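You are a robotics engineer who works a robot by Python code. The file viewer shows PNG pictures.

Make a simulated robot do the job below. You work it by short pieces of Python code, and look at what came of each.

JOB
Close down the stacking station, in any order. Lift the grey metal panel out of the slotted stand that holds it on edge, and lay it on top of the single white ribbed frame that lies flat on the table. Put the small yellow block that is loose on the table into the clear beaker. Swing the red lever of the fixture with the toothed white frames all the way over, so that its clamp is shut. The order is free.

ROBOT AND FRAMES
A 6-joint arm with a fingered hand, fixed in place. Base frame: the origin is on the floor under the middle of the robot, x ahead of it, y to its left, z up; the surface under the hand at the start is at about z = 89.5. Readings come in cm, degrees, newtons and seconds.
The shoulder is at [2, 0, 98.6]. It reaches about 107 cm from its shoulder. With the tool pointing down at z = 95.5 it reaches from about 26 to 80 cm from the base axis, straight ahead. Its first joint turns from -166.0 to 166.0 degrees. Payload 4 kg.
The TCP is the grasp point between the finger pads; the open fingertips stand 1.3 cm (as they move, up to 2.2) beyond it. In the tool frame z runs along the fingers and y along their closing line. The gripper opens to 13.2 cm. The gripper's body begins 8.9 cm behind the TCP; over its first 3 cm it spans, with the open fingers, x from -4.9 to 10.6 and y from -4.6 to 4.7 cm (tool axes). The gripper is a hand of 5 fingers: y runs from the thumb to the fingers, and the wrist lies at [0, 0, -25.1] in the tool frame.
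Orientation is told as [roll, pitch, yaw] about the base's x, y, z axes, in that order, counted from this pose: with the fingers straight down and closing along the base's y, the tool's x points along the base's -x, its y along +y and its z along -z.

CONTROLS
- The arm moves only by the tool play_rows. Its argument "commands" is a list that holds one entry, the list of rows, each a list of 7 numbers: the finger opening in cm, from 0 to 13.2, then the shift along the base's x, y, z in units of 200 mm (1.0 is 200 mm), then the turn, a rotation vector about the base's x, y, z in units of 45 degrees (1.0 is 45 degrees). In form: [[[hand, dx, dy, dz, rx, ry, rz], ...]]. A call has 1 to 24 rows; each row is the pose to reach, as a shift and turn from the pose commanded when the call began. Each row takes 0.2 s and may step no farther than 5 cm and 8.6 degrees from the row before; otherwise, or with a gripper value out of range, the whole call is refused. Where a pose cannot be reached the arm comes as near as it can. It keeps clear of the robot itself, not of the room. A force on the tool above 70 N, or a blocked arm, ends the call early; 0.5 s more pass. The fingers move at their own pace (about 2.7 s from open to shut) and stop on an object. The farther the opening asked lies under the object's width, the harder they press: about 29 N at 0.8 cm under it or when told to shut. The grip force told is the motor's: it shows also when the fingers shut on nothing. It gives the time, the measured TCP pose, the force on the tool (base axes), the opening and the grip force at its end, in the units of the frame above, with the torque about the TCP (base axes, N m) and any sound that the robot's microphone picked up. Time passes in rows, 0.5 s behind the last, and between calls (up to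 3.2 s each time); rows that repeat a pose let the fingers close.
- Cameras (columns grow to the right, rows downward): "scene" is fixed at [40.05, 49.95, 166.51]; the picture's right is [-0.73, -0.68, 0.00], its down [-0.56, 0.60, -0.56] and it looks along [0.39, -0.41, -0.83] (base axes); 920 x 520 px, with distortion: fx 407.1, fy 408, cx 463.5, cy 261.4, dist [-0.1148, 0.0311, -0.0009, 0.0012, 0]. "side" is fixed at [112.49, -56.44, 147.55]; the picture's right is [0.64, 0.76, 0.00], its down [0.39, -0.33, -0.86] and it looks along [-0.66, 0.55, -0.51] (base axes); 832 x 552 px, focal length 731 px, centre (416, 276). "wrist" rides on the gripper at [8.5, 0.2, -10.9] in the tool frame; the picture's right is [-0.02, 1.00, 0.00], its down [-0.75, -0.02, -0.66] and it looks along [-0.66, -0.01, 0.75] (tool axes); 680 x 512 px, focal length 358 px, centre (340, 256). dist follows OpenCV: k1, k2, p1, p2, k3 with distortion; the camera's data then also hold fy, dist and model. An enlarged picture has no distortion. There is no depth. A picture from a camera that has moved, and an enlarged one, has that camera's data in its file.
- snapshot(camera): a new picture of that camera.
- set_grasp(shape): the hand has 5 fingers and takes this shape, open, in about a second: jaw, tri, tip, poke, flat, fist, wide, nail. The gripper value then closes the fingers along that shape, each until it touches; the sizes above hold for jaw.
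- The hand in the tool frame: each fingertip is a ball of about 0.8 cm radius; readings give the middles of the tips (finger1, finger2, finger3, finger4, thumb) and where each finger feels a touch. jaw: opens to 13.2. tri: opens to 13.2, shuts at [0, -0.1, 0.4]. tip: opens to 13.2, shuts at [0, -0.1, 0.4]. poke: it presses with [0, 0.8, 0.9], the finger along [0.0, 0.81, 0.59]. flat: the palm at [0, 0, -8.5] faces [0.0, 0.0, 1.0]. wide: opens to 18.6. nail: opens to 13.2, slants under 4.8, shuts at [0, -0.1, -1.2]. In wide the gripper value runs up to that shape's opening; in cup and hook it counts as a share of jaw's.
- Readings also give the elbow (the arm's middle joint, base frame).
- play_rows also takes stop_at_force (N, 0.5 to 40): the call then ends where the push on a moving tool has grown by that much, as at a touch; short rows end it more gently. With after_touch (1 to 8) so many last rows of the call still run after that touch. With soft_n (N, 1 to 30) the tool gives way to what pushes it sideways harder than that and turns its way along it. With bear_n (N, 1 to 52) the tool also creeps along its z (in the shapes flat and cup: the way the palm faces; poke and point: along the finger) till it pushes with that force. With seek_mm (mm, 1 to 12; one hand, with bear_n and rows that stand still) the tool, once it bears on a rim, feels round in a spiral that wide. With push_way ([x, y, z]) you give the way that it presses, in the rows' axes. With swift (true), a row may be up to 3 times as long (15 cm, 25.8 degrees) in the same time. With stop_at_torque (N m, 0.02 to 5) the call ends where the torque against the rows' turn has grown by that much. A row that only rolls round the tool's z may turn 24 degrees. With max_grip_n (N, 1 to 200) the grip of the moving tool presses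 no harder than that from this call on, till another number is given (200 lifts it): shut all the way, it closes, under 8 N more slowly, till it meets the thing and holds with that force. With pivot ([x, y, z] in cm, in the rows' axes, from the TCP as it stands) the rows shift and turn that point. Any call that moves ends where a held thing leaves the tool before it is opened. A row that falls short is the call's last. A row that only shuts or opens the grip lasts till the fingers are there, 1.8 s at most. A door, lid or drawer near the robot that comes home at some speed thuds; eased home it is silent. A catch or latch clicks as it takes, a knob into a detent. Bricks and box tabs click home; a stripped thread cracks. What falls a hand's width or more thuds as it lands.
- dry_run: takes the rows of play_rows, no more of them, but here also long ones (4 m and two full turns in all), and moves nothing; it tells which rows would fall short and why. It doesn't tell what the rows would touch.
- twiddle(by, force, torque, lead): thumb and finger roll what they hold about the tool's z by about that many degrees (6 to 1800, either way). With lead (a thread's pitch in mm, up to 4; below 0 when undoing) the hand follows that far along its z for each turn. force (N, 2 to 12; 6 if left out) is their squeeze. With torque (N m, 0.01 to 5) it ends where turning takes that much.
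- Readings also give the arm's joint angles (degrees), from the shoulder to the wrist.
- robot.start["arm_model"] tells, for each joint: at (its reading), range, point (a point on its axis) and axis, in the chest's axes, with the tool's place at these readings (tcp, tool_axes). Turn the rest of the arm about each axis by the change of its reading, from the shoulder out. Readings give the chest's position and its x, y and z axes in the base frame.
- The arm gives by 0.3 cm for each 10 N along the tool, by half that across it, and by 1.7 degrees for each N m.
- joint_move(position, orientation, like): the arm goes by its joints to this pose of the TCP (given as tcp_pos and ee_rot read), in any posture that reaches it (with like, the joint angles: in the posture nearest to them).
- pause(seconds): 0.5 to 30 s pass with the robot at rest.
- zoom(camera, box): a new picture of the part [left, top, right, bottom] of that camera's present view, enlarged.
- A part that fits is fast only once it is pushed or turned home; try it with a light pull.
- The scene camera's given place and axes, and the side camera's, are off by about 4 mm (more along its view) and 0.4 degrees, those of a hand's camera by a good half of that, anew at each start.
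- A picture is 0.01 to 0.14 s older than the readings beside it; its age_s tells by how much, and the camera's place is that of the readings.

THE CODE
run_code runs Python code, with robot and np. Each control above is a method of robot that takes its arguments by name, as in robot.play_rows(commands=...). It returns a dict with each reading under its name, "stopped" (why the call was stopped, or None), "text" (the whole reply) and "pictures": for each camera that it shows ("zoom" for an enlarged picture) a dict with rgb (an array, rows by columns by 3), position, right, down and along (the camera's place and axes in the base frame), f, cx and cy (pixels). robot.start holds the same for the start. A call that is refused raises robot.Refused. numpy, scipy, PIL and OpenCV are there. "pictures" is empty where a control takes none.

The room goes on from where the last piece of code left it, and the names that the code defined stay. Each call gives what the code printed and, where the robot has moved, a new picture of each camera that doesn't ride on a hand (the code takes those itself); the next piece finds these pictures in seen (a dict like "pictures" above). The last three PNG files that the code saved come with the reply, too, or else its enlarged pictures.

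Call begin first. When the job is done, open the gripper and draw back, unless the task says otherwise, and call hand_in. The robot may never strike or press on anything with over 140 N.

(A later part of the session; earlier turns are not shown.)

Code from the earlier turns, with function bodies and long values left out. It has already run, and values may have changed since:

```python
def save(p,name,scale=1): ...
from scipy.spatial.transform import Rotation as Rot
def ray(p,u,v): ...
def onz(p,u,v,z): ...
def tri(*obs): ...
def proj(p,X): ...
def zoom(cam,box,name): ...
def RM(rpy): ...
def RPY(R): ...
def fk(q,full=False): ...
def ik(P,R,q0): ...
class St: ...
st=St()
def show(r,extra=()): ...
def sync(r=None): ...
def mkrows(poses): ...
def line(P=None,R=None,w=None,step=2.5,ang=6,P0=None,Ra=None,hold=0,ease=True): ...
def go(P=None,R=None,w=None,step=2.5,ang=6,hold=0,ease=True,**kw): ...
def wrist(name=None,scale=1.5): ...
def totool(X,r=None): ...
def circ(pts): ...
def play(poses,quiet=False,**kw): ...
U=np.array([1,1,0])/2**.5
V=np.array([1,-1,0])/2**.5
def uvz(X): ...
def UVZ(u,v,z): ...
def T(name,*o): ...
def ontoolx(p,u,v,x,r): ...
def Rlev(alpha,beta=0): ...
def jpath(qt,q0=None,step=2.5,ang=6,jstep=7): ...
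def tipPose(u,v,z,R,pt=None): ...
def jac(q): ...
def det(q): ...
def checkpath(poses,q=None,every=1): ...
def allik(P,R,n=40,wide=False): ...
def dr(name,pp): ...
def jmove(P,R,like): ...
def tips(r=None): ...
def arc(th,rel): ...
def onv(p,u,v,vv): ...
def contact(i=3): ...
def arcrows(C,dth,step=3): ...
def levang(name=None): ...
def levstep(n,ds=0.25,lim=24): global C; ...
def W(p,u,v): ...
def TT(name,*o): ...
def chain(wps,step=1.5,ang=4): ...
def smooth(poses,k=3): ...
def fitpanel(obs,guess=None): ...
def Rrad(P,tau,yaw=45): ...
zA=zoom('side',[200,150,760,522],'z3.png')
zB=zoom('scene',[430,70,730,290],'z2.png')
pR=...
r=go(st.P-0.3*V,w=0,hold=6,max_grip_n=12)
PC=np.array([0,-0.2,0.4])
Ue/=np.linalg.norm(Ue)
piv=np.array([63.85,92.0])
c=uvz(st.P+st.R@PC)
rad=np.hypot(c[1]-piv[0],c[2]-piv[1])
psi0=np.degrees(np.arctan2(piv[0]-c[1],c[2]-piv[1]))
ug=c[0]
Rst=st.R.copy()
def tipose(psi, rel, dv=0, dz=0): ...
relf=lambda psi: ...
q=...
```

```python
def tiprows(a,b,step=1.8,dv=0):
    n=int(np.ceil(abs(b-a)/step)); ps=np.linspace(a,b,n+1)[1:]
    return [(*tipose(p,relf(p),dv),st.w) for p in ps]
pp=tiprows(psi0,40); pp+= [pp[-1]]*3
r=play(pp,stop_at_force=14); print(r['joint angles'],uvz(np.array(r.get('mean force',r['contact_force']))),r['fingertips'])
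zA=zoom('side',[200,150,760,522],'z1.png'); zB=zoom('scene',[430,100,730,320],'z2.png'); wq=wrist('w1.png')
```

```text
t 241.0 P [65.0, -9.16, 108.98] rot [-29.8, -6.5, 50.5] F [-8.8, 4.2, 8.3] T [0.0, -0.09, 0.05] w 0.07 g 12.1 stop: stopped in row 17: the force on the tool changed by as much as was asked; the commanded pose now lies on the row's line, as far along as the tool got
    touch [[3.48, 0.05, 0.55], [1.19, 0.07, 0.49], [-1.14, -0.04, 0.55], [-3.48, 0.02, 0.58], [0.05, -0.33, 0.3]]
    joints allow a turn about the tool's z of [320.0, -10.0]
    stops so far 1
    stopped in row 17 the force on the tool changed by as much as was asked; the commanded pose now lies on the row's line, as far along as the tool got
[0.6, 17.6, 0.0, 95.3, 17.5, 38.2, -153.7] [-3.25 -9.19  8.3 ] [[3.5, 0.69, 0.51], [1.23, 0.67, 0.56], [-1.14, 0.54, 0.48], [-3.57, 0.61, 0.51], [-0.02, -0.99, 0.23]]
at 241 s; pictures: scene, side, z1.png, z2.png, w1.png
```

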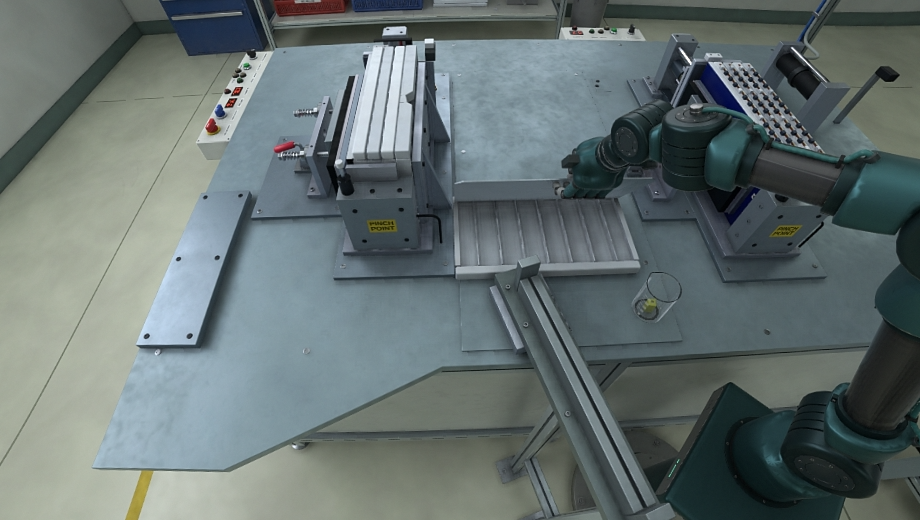

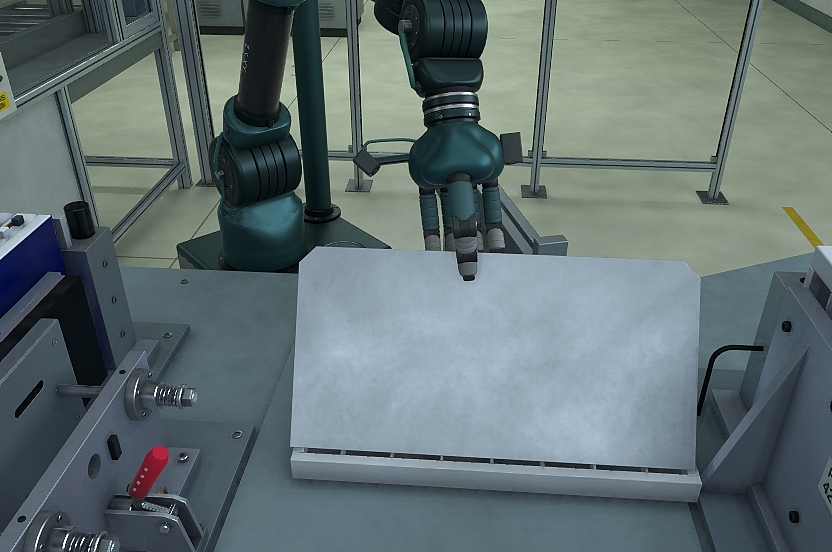

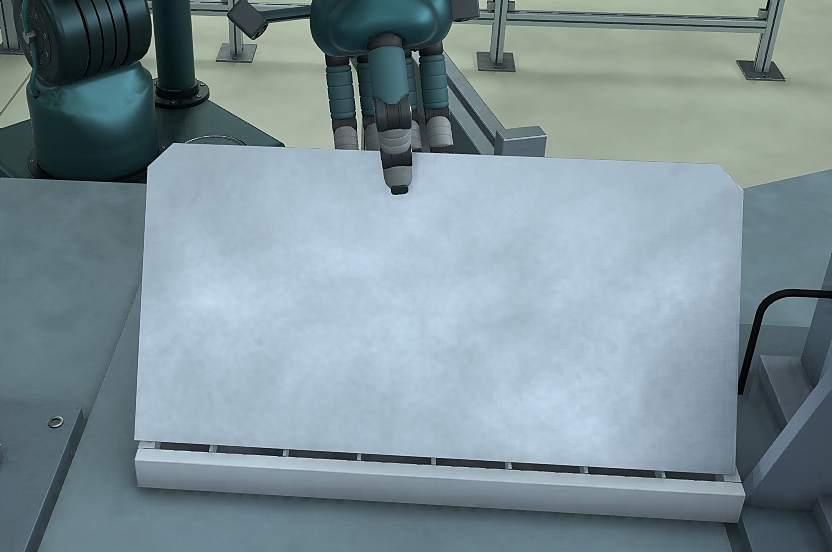

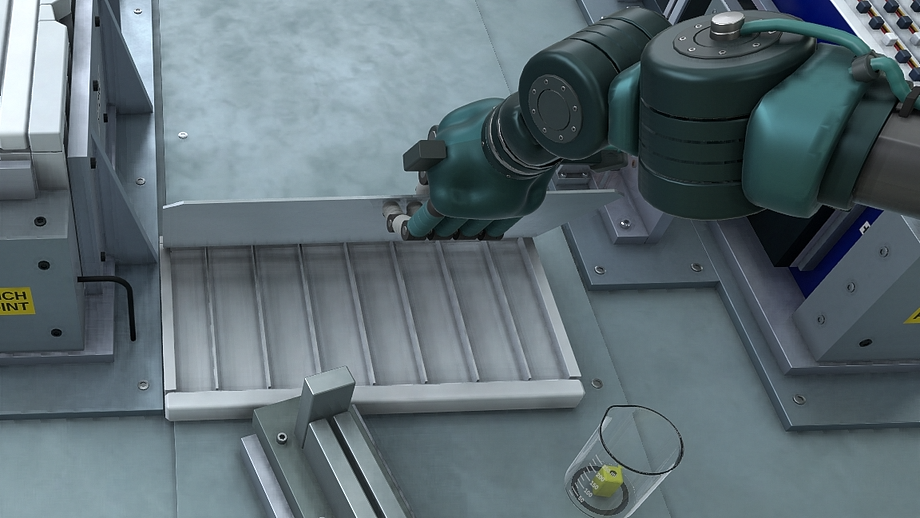

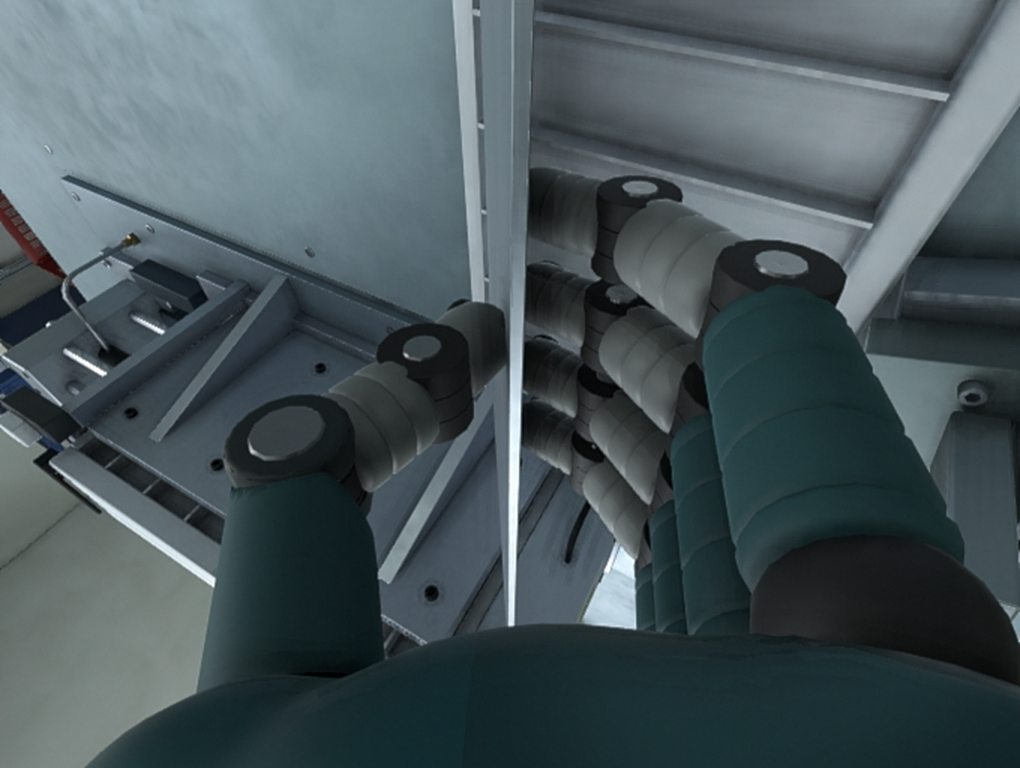

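```python
r=robot.pause(seconds=0.5); st.last=r; sync(); show(r)
c=uvz(st.P+st.R@PC); piv=np.array([63.1,92.0]); print(c,np.hypot(c[1]-piv[0],c[2]-piv[1])); psi=np.degrees(np.arctan2(piv[0]-c[1],c[2]-piv[1])); print(psi)
P,R=tipose(psi,relf(psi)); print(P-st.P,np.degrees(Rot.from_matrix(R@st.R.T).as_rotvec()))
pp=[(P,R,st.w)]+tiprows(psi,60,step=1.6); pp+=[pp[-1]]*3
r=play(pp,stop_at_force=16); print(r['joint angles'],uvz(np.array(r.get('mean force',r['contact_force']))),r['fingertips'])
zA=zoom('side',[200,150,760,522],'z1.png'); zB=zoom('scene',[430,100,730,320],'z2.png'); wq=wrist('w1.png')
```

```text
t 241.5 P [64.97, -9.14, 109.02] rot [-29.8, -6.5, 50.5] F [-9.6, 4.0, 8.5] T [0.03, -0.12, 0.03] w 0.07 g 12.3 stop: None
    mean force [-9.33, 3.9, 8.35]
    touch [[3.59, 0.07, 0.51], [1.15, -0.01, 0.5], [-1.08, -0.01, 0.52], [-3.42, 0.05, 0.5], [-0.03, -0.26, 0.26]]
    stops so far 1
[ 39.54  52.77 108.77] 19.698690947977155
31.622333816896433
[0.15 0.15 0.02] [ 0.81  0.98 -0.07]
t 246.4 P [60.42, -4.18, 101.9] rot [-41.5, -3.5, 52.7] F [-5.1, 2.9, 3.2] T [-0.02, -0.12, -0.01] w 0.08 g 11.9 stop: None
    mean force [-4.49, 2.46, 2.45]
    touch [[3.41, 0.19, 0.34], [1.15, 0.12, 0.32], [-1.15, 0.1, 0.32], [-3.41, 0.08, 0.26], [-0.06, -0.26, 0.36]]
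    joints allow a turn about the tool's z of [310.0, -20.0]
    stops so far 1
[-11.7, 15.9, 0.0, 116.7, 29.0, 13.4, -145.2] [-1.44 -4.91  2.45] [[3.5, 0.69, 0.51], [1.23, 0.67, 0.56], [-1.26, 0.65, 0.53], [-3.57, 0.61, 0.51], [-0.02, -0.99, 0.23]]
at 246 s; pictures: scene, side, z1.png, z2.png, w1.png
```

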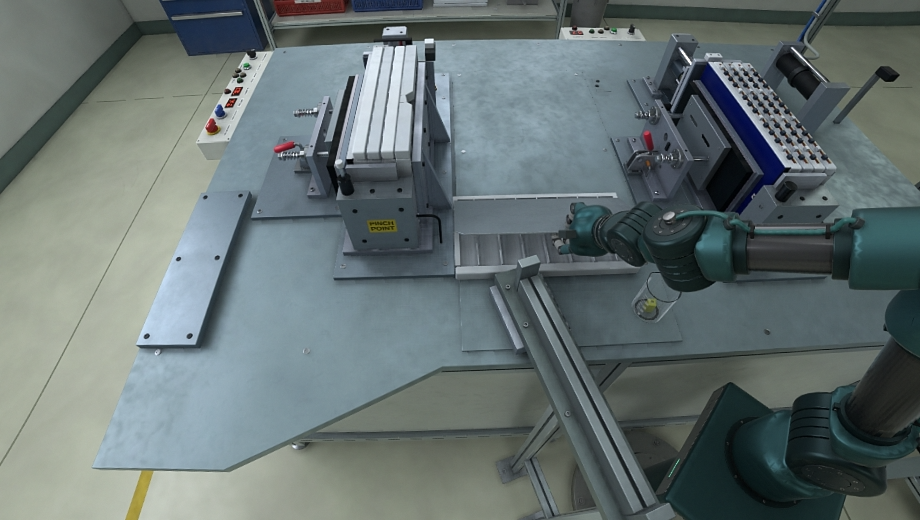

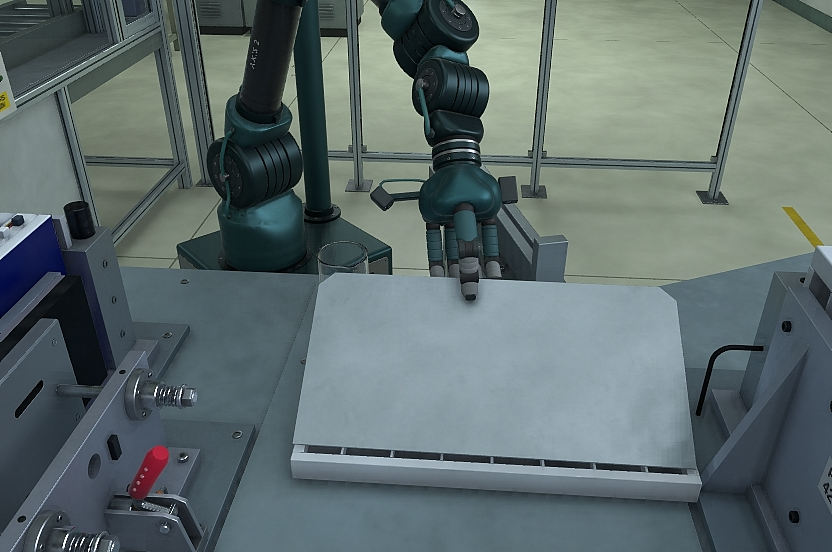

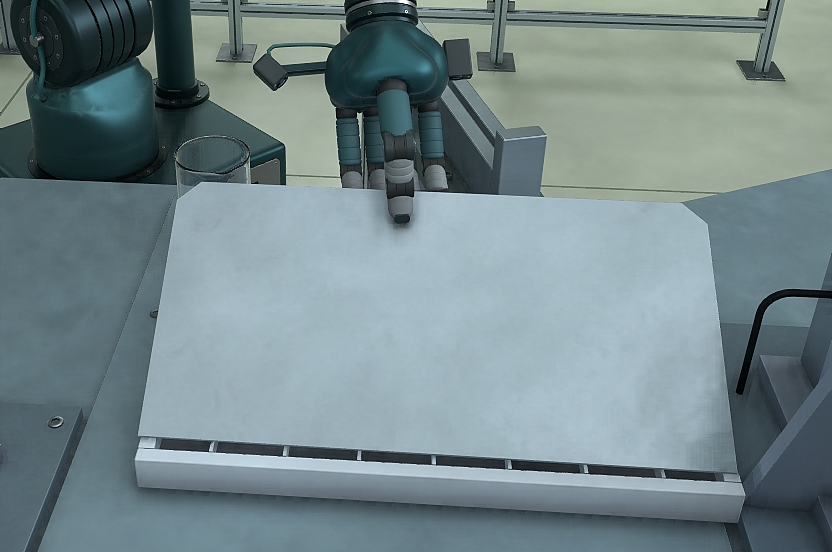

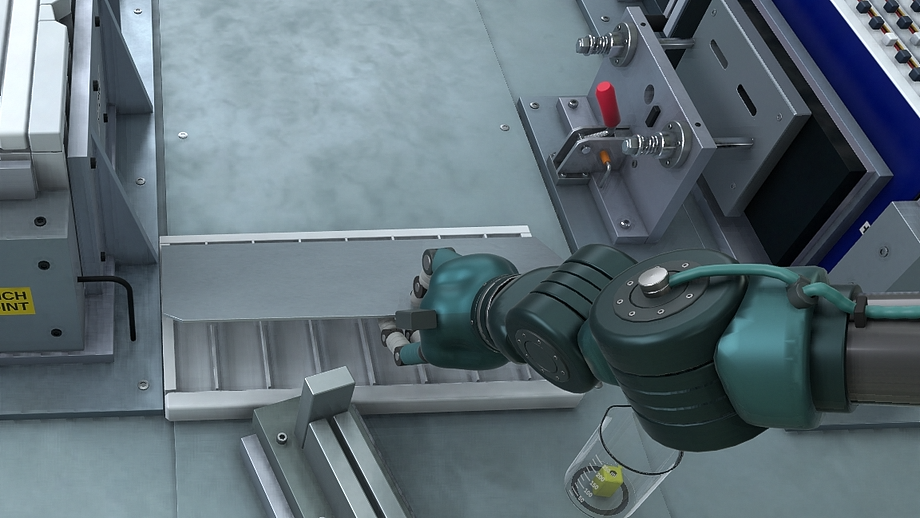

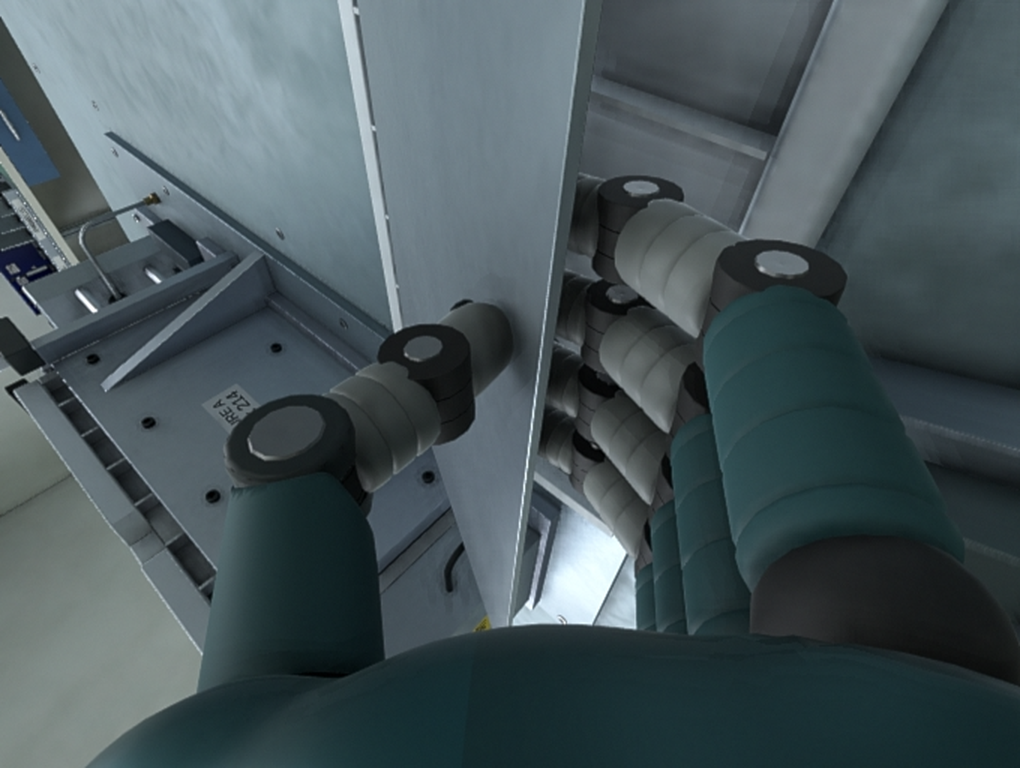

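```python
pp=tiprows(60,73,step=1.5); pp+=[pp[-1]]*2
r=play(pp,stop_at_force=16); print(uvz(np.array(r.get('mean force',r['contact_force']))))
if not r['stopped']:
    r=go(st.P+1.2*V,step=0.15,hold=3,stop_at_force=16,max_grip_n=20); print(uvz(np.array(r.get('mean force',r['contact_force']))),uvz(np.array(r['tcp_pos'])))
zA=zoom('side',[200,150,760,522],'z1.png'); zB=zoom('scene',[430,100,730,320],'z2.png'); wq=wrist('w1.png')
```

```text
t 248.8 P [59.27, -2.84, 97.75] rot [-46.6, -2.0, 53.1] F [-3.1, 1.6, 2.0] T [-0.19, -0.25, -0.01] w 0.08 g 11.8 stop: None
    mean force [-2.83, 1.77, 1.34]
    touch [[3.52, 0.21, 0.13], [1.24, 0.21, 0.38], [-1.08, 0.27, 0.27], [-3.4, 0.15, 0.32], [-0.04, -0.31, 0.6]]
    joints allow a turn about the tool's z of [310.0, -30.0]
    stops so far 1
[-0.75 -3.25  1.34]
t 251.6 P [59.98, -3.58, 97.58] rot [-46.6, -1.9, 53.1] F [-2.2, 1.7, 2.8] T [-0.18, -0.22, -0.09] w 0.03 g 20.7 stop: None
    mean force [-3.69, 2.02, 1.98]
    touch [[3.5, 0.21, 0.3], [1.17, 0.21, 0.25], [-1.15, 0.15, 0.3], [-3.47, 0.2, 0.32], [0.03, -0.26, 0.47]]
    joints allow a turn about the tool's z of [310.0, -30.0]
    stops so far 1
[-1.18 -4.04  1.98] [39.88 44.94 97.58]
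at 252 s; pictures: scene, side, z1.png, z2.png, w1.png
```

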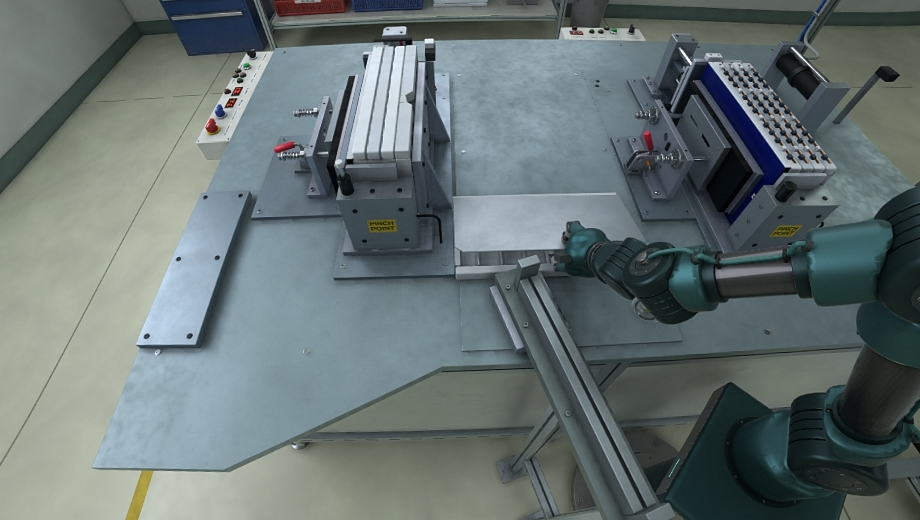

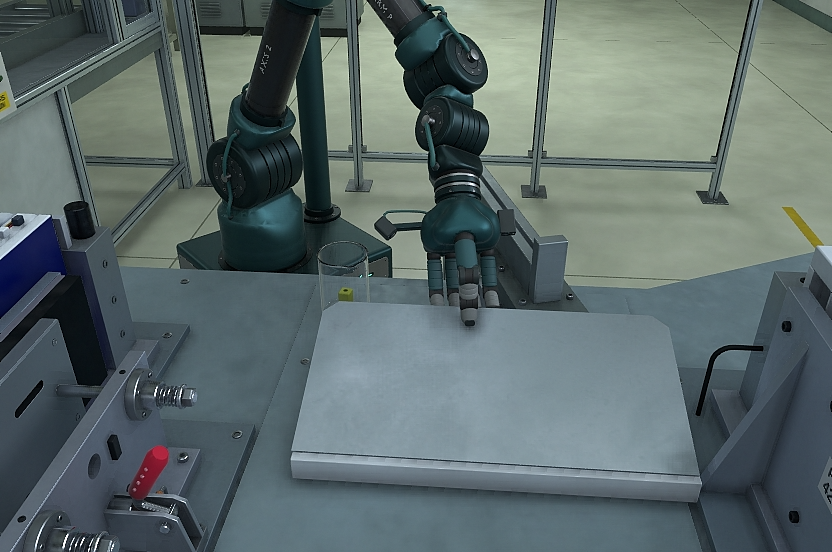

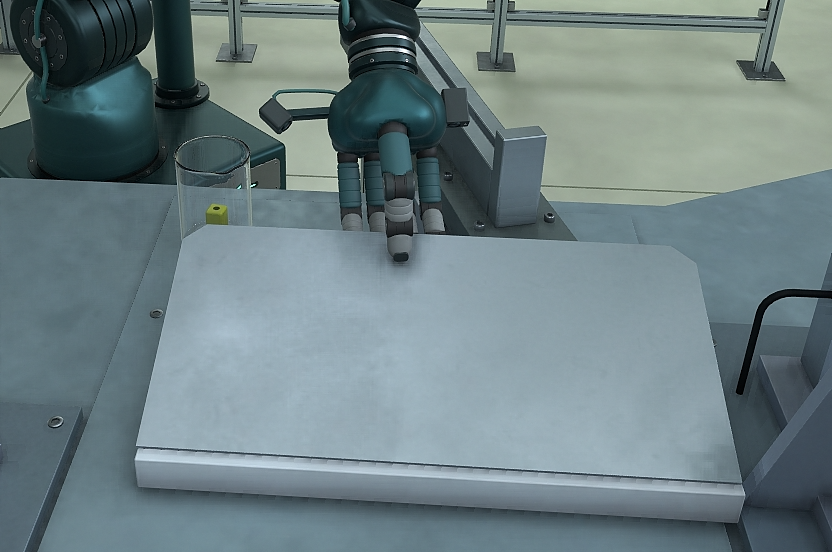

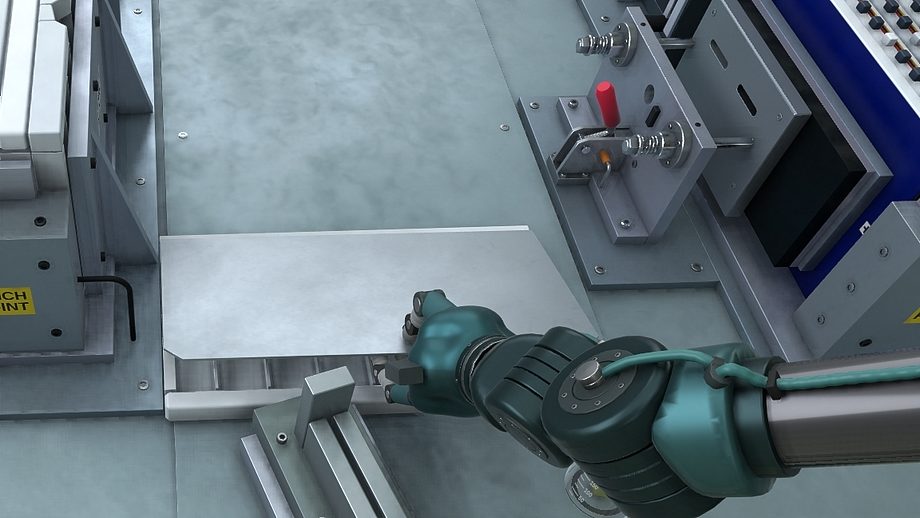

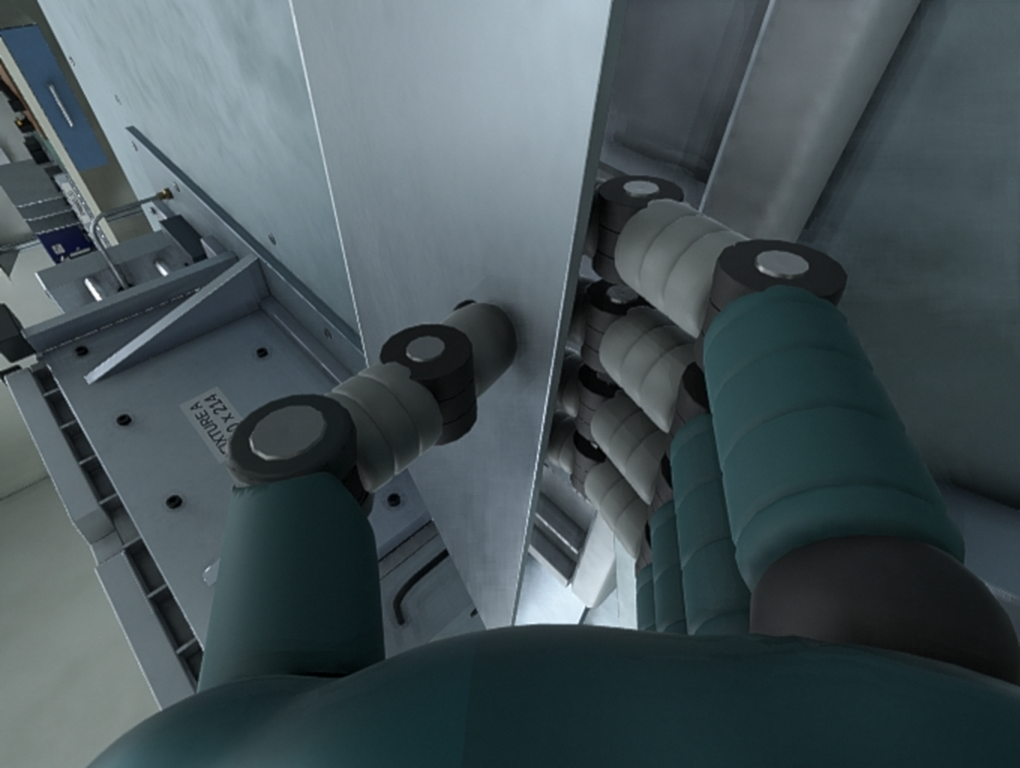

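```python
r=go(st.P+1.0*V-0.15*U,step=0.15,hold=1,stop_at_force=16)
pp=tiprows(73,83,step=1.0,dv=2.2); pp=[(P-0.15*U,R,w) for P,R,w in pp]; pp+=[pp[-1]]*3
r=play(pp,stop_at_force=9,max_grip_n=12); print(uvz(np.array(r.get('mean force',r['contact_force']))),uvz(np.array(r['tcp_pos'])),[uvz(t) for t in tips()])
zA=zoom('side',[200,150,760,522],'z1.png'); zB=zoom('scene',[430,170,680,330],'z2.png'); wq=wrist('w1.png')
```

```text
t 253.8 P [60.62, -4.49, 97.77] rot [-46.5, -1.9, 53.1] F [-3.4, 3.4, 2.5] T [-0.14, -0.2, -0.02] w 0.03 g 20.3 stop: None
    touch [[3.53, 0.18, 0.12], [1.25, 0.21, 0.24], [-1.13, 0.22, 0.36], [-3.47, 0.23, 0.34], [-0.03, -0.29, 0.52]]
    joints allow a turn about the tool's z of [310.0, -30.0]
    stops so far 1
t 256.6 P [60.14, -4.09, 94.48] rot [-50.1, -0.4, 53.2] F [-3.1, 1.7, 5.8] T [-0.52, -0.61, -0.19] w 0.02 g 12.0 stop: None
    mean force [-2.19, 1.27, 5.53]
    touch [[3.59, 0.28, 0.17], [1.23, 0.19, 0.21], [-1.08, 0.21, 0.08], [-3.55, 0.22, 0.22], [-0.09, -0.4, 0.68]]
    joints allow a turn about the tool's z of [300.0, -30.0]
    stops so far 1
[-0.65 -2.45  5.53] [39.63 45.42 94.48] [array([36.17, 45.86, 93.6 ]), array([38.47, 45.6 , 93.52]), array([40.78, 45.25, 93.68]), array([43.08, 44.93, 93.53]), array([39.71, 46.18, 95.09])]
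at 257 s; pictures: scene, side, z1.png, z2.png, w1.png
```

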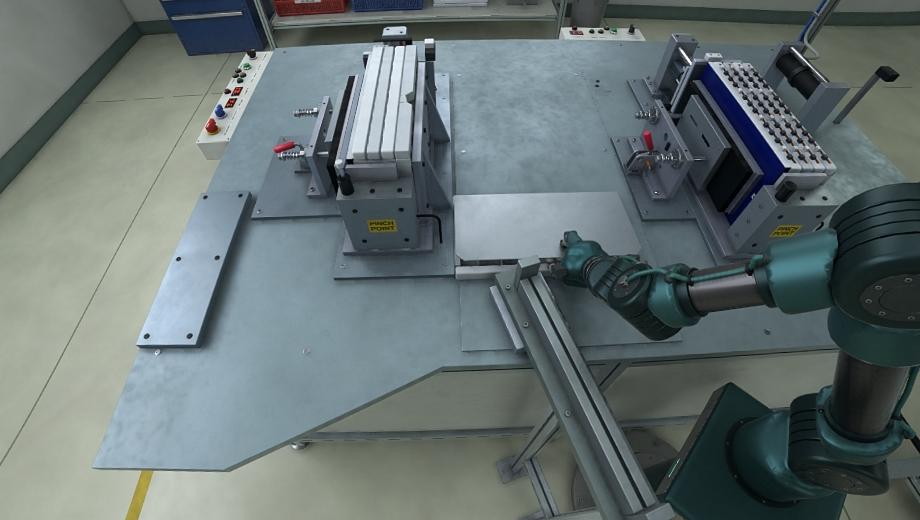

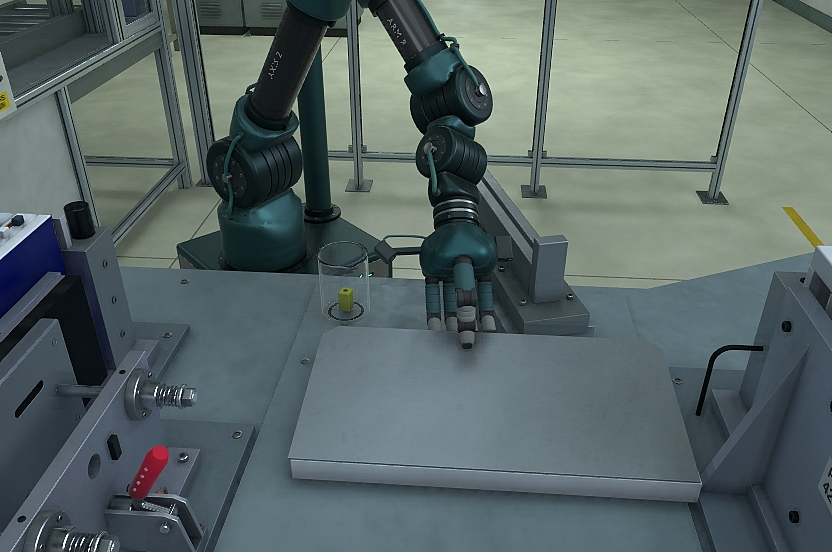

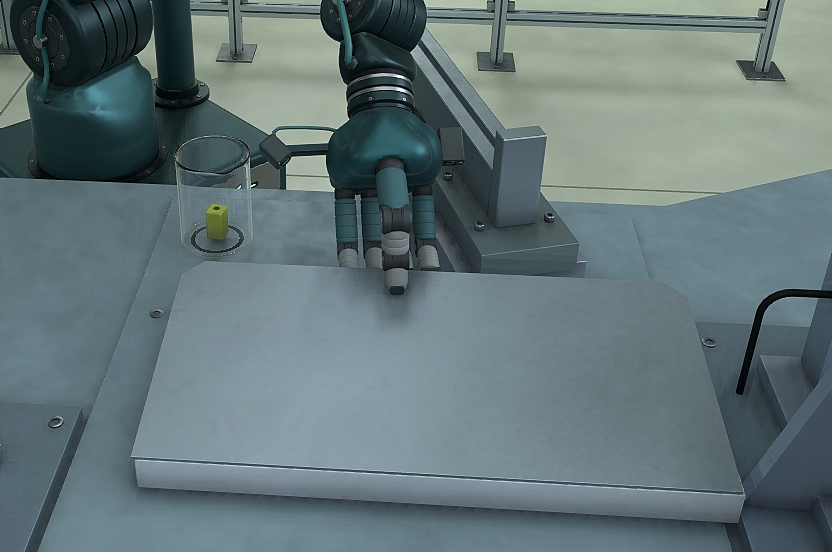

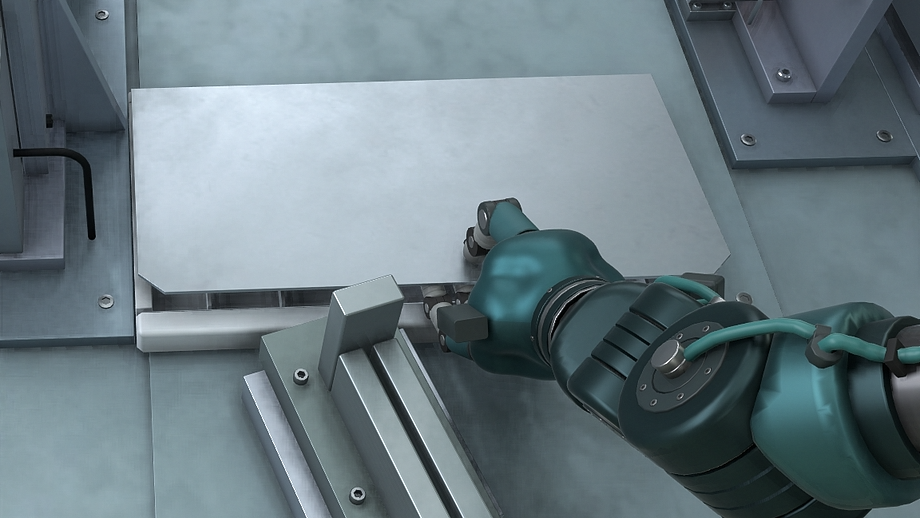

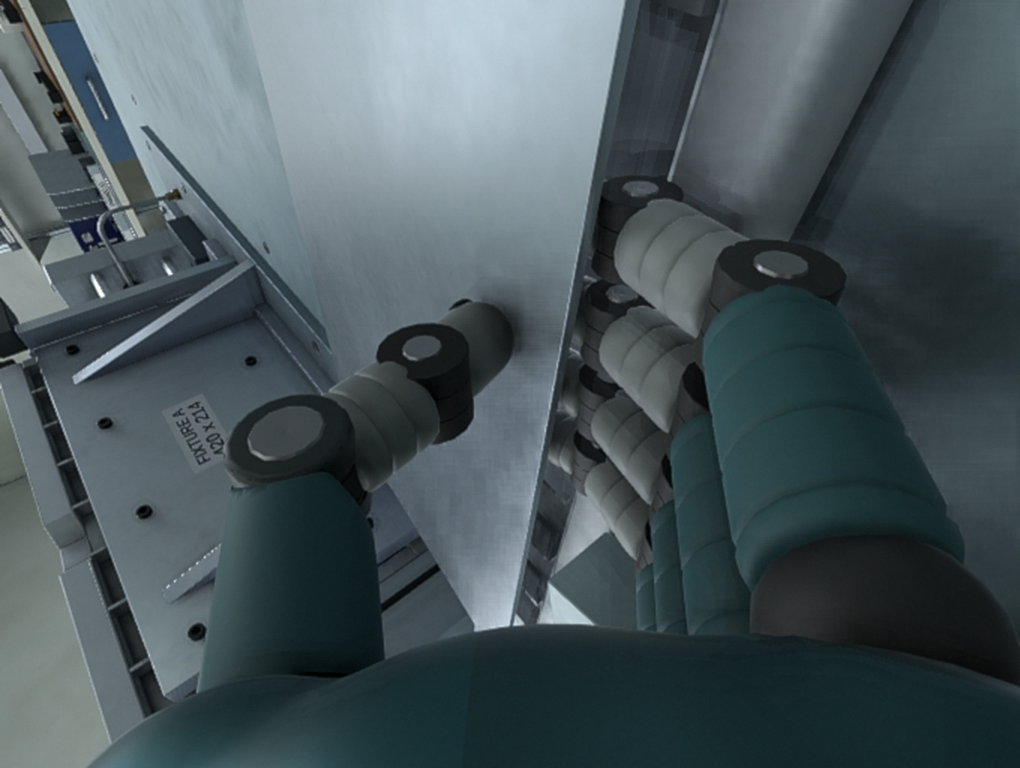

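```python
def FT(w): return np.array([0,0.8+w/2,0.5])
Tp=st.P+st.R@np.array([0,0.65,0.52]); R1=st.R.copy(); print(uvz(Tp))
pp=[]
ws=[0.4,0.8,1.2,1.6,2.0,2.5,3.0,3.5,4.0]
for i,w in enumerate(ws):
    R=R1@Rot.from_rotvec([-np.radians(10*(i+1)/len(ws)),0,0]).as_matrix()
    pp+=[(Tp+[0,0,0.1]-R@FT(w),R,w)]*2
pp+=[pp[-1]]*2
r=play(pp); print(r['fingertips'],[uvz(t) for t in tips()],uvz(RM(r['ee_rot'])[:,2]))
zA=zoom('side',[200,150,760,522],'z1.png'); zB=zoom('scene',[430,170,680,330],'z2.png'); wq=wrist('w1.png')
```

```text
[39.54 45.27 93.68]
t 261.1 P [61.75, -5.19, 95.58] rot [-39.4, -0.7, 53.8] F [0.7, -0.8, -5.7] T [0.01, -0.22, -0.01] w 3.96 g 0.0 stop: None
    mean force [0.16, -0.42, -5.24]
    touch [[3.54, 3.59, -1.42], [1.32, 3.16, -0.94], [-1.1, 3.12, -0.96], [-3.4, 2.92, -0.6], None]
    joints allow a turn about the tool's z of [310.0, -20.0]
    stops so far 1
[[3.52, 2.87, 0.55], [1.2, 2.98, 0.5], [-1.17, 2.91, 0.5], [-3.47, 2.84, 0.46], [0.03, -2.99, 0.29]] [array([36.26, 46.02, 93.29]), array([38.53, 45.55, 93.29]), array([40.88, 45.24, 93.36]), array([43.16, 44.92, 93.46]), array([40.33, 49.81, 97.25])] [ 0.11  0.63 -0.77]
at 261 s; pictures: scene, side, z1.png, z2.png, w1.png
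```

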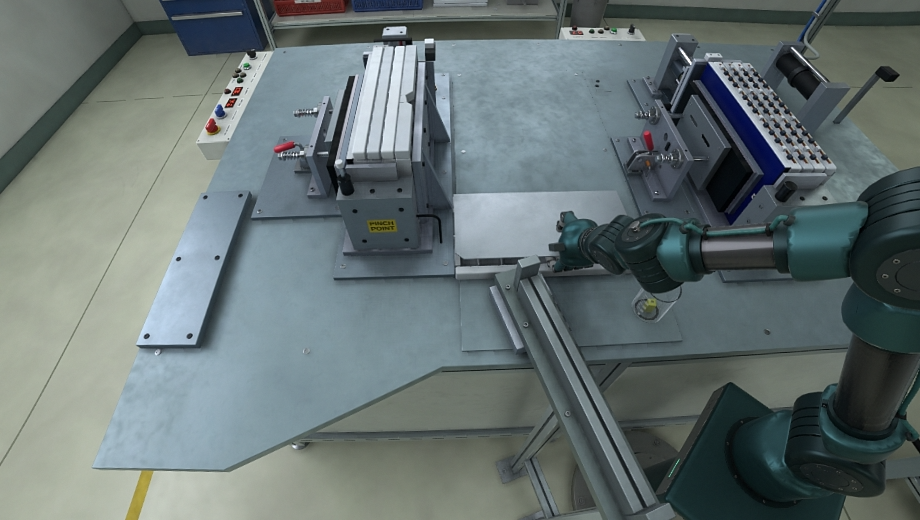

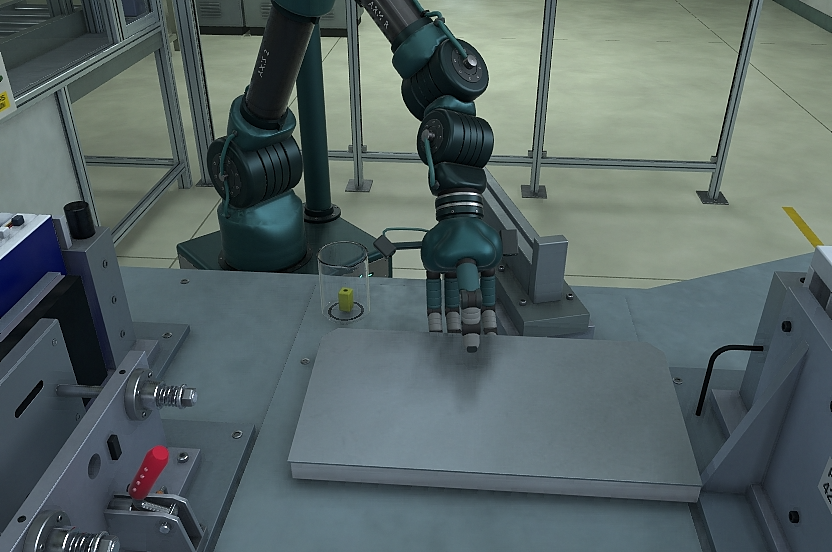

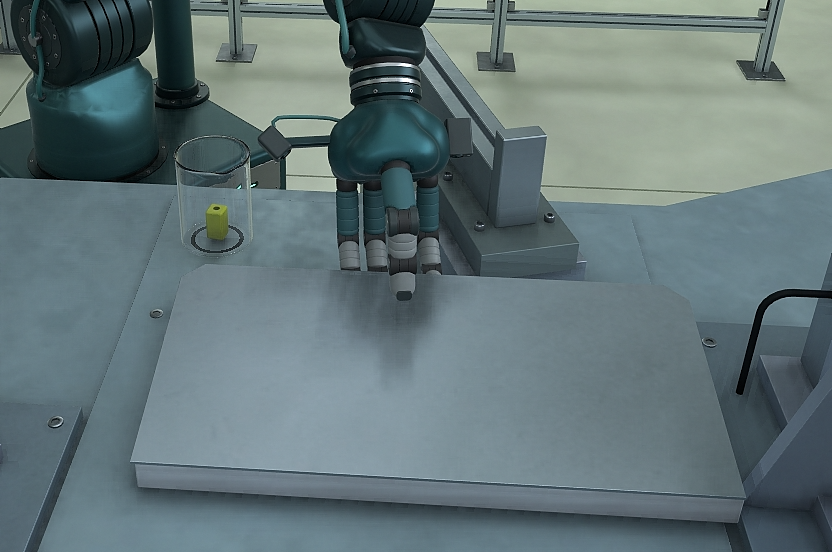

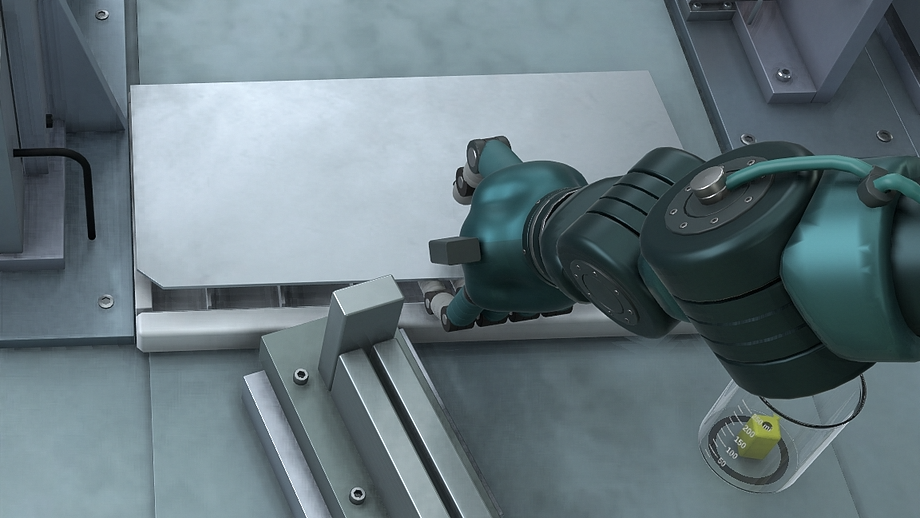

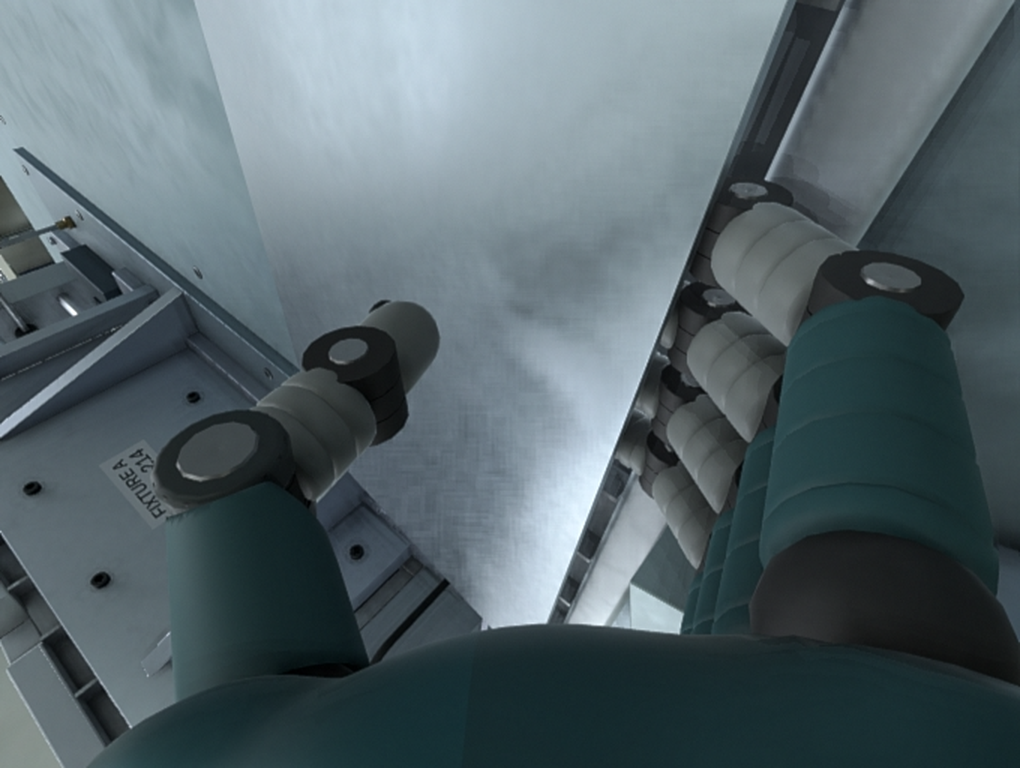

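```python
r=go(st.P-[0,0,0.25],step=0.1,stop_at_force=5,quiet=True)
r=go(st.P-1.4*V-0.15*U,step=0.12,hold=2); print([uvz(t) for t in tips()])
zA=zoom('side',[200,150,760,522],'z1.png'); zB=zoom('scene',[430,170,680,330],'z2.png'); wq=wrist('w1.png')
```

```text
t 265.9 P [60.66, -4.4, 95.29] rot [-39.3, -0.7, 53.5] F [2.0, -1.3, -6.5] T [-0.04, -0.22, 0.08] w 3.87 g 0.1 stop: None
    mean force [2.28, -1.59, -6.12]
    touch [[3.46, 3.27, -0.86], [1.2, 3.02, -0.66], [-1.11, 2.62, -0.37], None, None]
    joints allow a turn about the tool's z of [310.0, -20.0]
    stops so far 1
[array([36.01, 44.63, 93.17]), array([38.42, 44.3 , 93.15]), array([40.74, 43.95, 93.21]), array([42.99, 43.7 , 93.03]), array([40.1 , 48.48, 96.96])]
at 266 s; pictures: scene, side, z1.png, z2.png, w1.png
```

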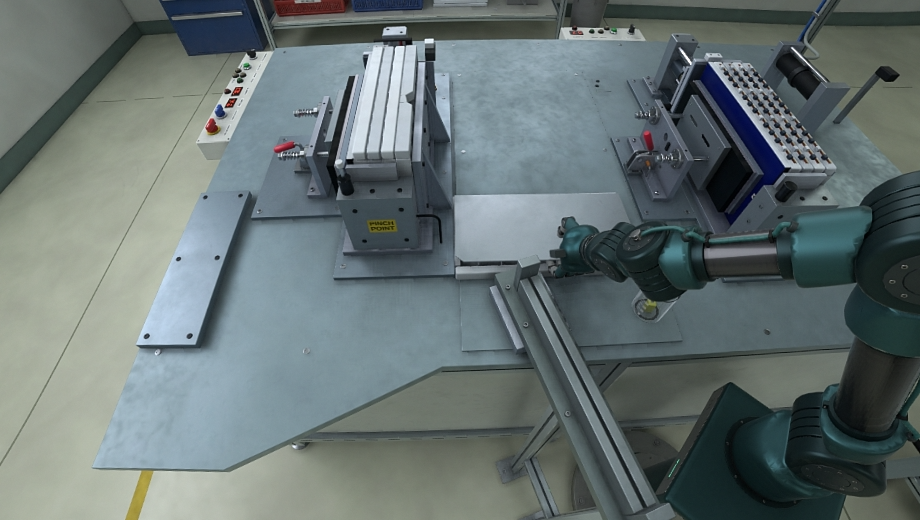

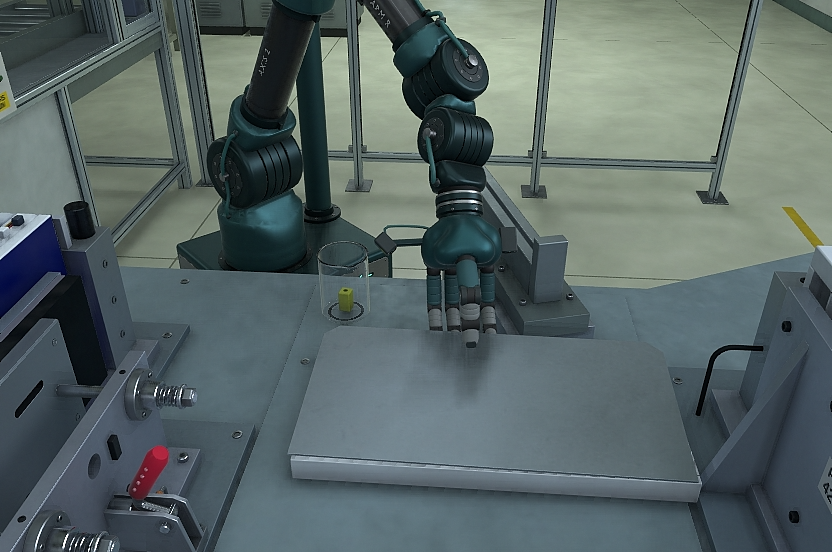

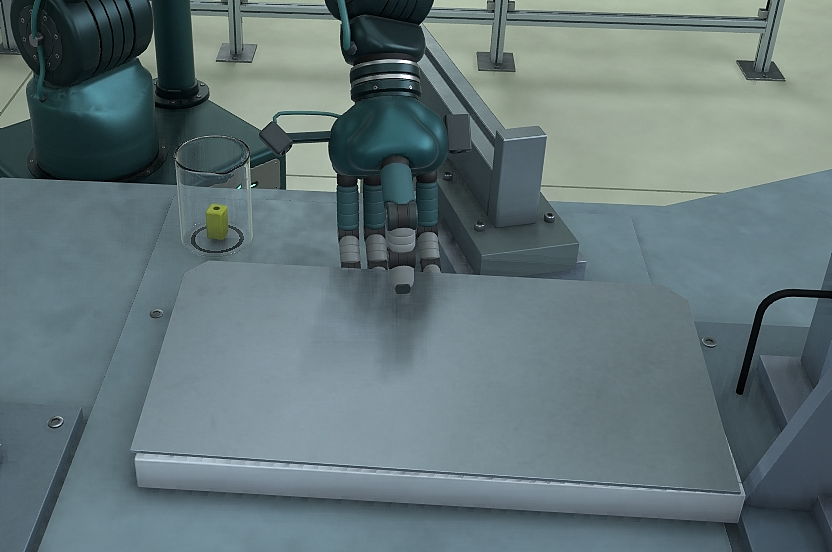

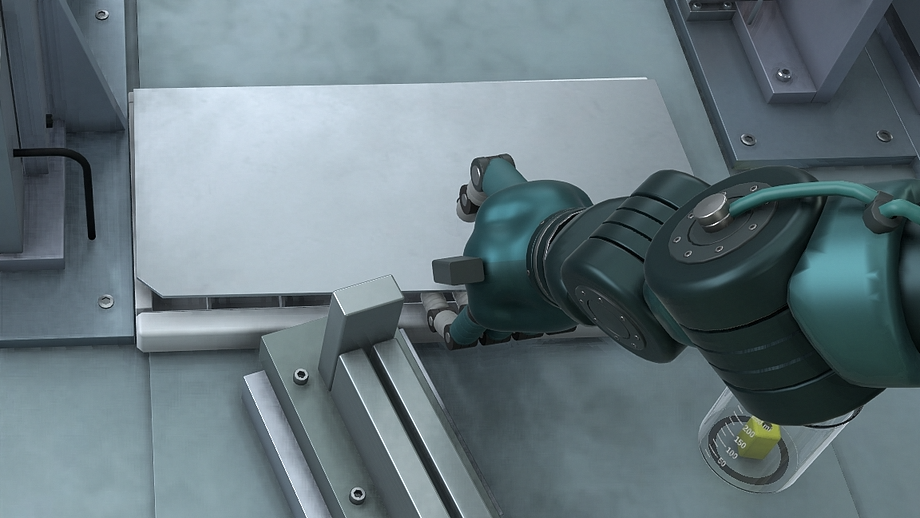

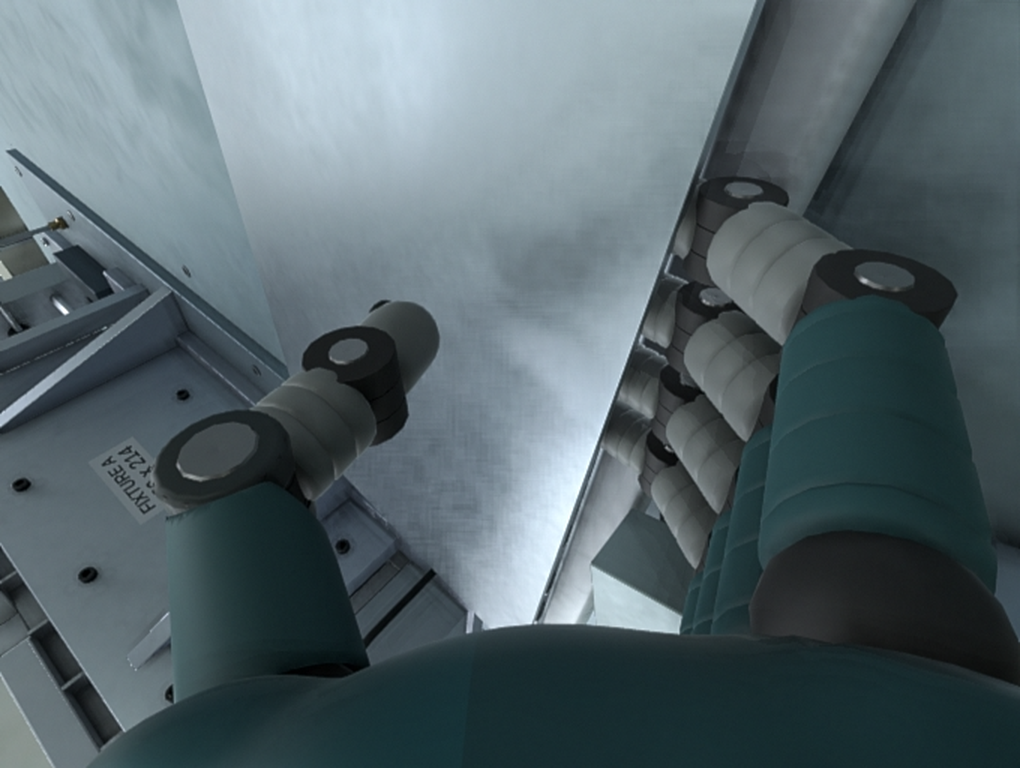

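```python
Tp=st.P+st.R@FT(4.0); R1=st.R.copy(); print(uvz(Tp))
pp=[]
n=10
for i in range(n):
    t=(i+1)/n; w=[4.0,4.4,4.4,4.8,4.8,5.2,5.2,5.6,5.6,5.6][i]
    R=R1@Rot.from_rotvec([-np.radians(18*t),0,0]).as_matrix()
    pp+=[(Tp+[0,0,0.05*t]-R@FT(w),R,w)]*2
pp+=[pp[-1]]*2
r=play(pp); print([uvz(t) for t in tips()],uvz(RM(r['ee_rot'])[:,2]),r['joint angles'])
zA=zoom('side',[200,150,760,522],'z1.png')
r=go(st.P-1.0*V-0.1*U,step=0.12,hold=2); print([uvz(t) for t in tips()])
zB=zoom('scene',[430,170,680,330],'z2.png'); wq=wrist('w1.png')
```

```text
[39.39 43.87 93.53]
t 270.4 P [61.6, -4.97, 95.0] rot [-21.2, -0.7, 53.7] F [-1.1, 1.3, -5.6] T [0.05, -0.3, 0.0] w 5.49 g 0.1 stop: None
    mean force [-0.78, 0.08, -5.54]
    touch [[3.49, 3.82, -0.65], None, None, None, None]
    joints allow a turn about the tool's z of [320.0, -20.0]
    stops so far 1
[array([36.11, 44.52, 93.23]), array([38.42, 44.09, 93.19]), array([40.84, 43.81, 93.37]), array([43.07, 43.45, 93.24]), array([40.56, 50.63, 96.12])] [ 0.07  0.36 -0.93] [-2.4, 24.4, 0.0, 105.8, 14.8, 31.7, -150.8]
t 273.9 P [60.86, -4.49, 95.04] rot [-20.9, -0.3, 53.7] F [0.4, 0.1, -0.9] T [0.01, 0.02, 0.0] w 5.46 g 0.1 stop: None
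    mean force [-0.07, 0.03, 0.09]
    joints allow a turn about the tool's z of [320.0, -20.0]
    stops so far 1
[array([35.92, 43.65, 93.31]), array([38.22, 43.22, 93.25]), array([40.64, 42.94, 93.42]), array([42.87, 42.58, 93.27]), array([40.39, 49.78, 96.14])]
at 274 s; pictures: scene, side, z1.png, z2.png, w1.png
```

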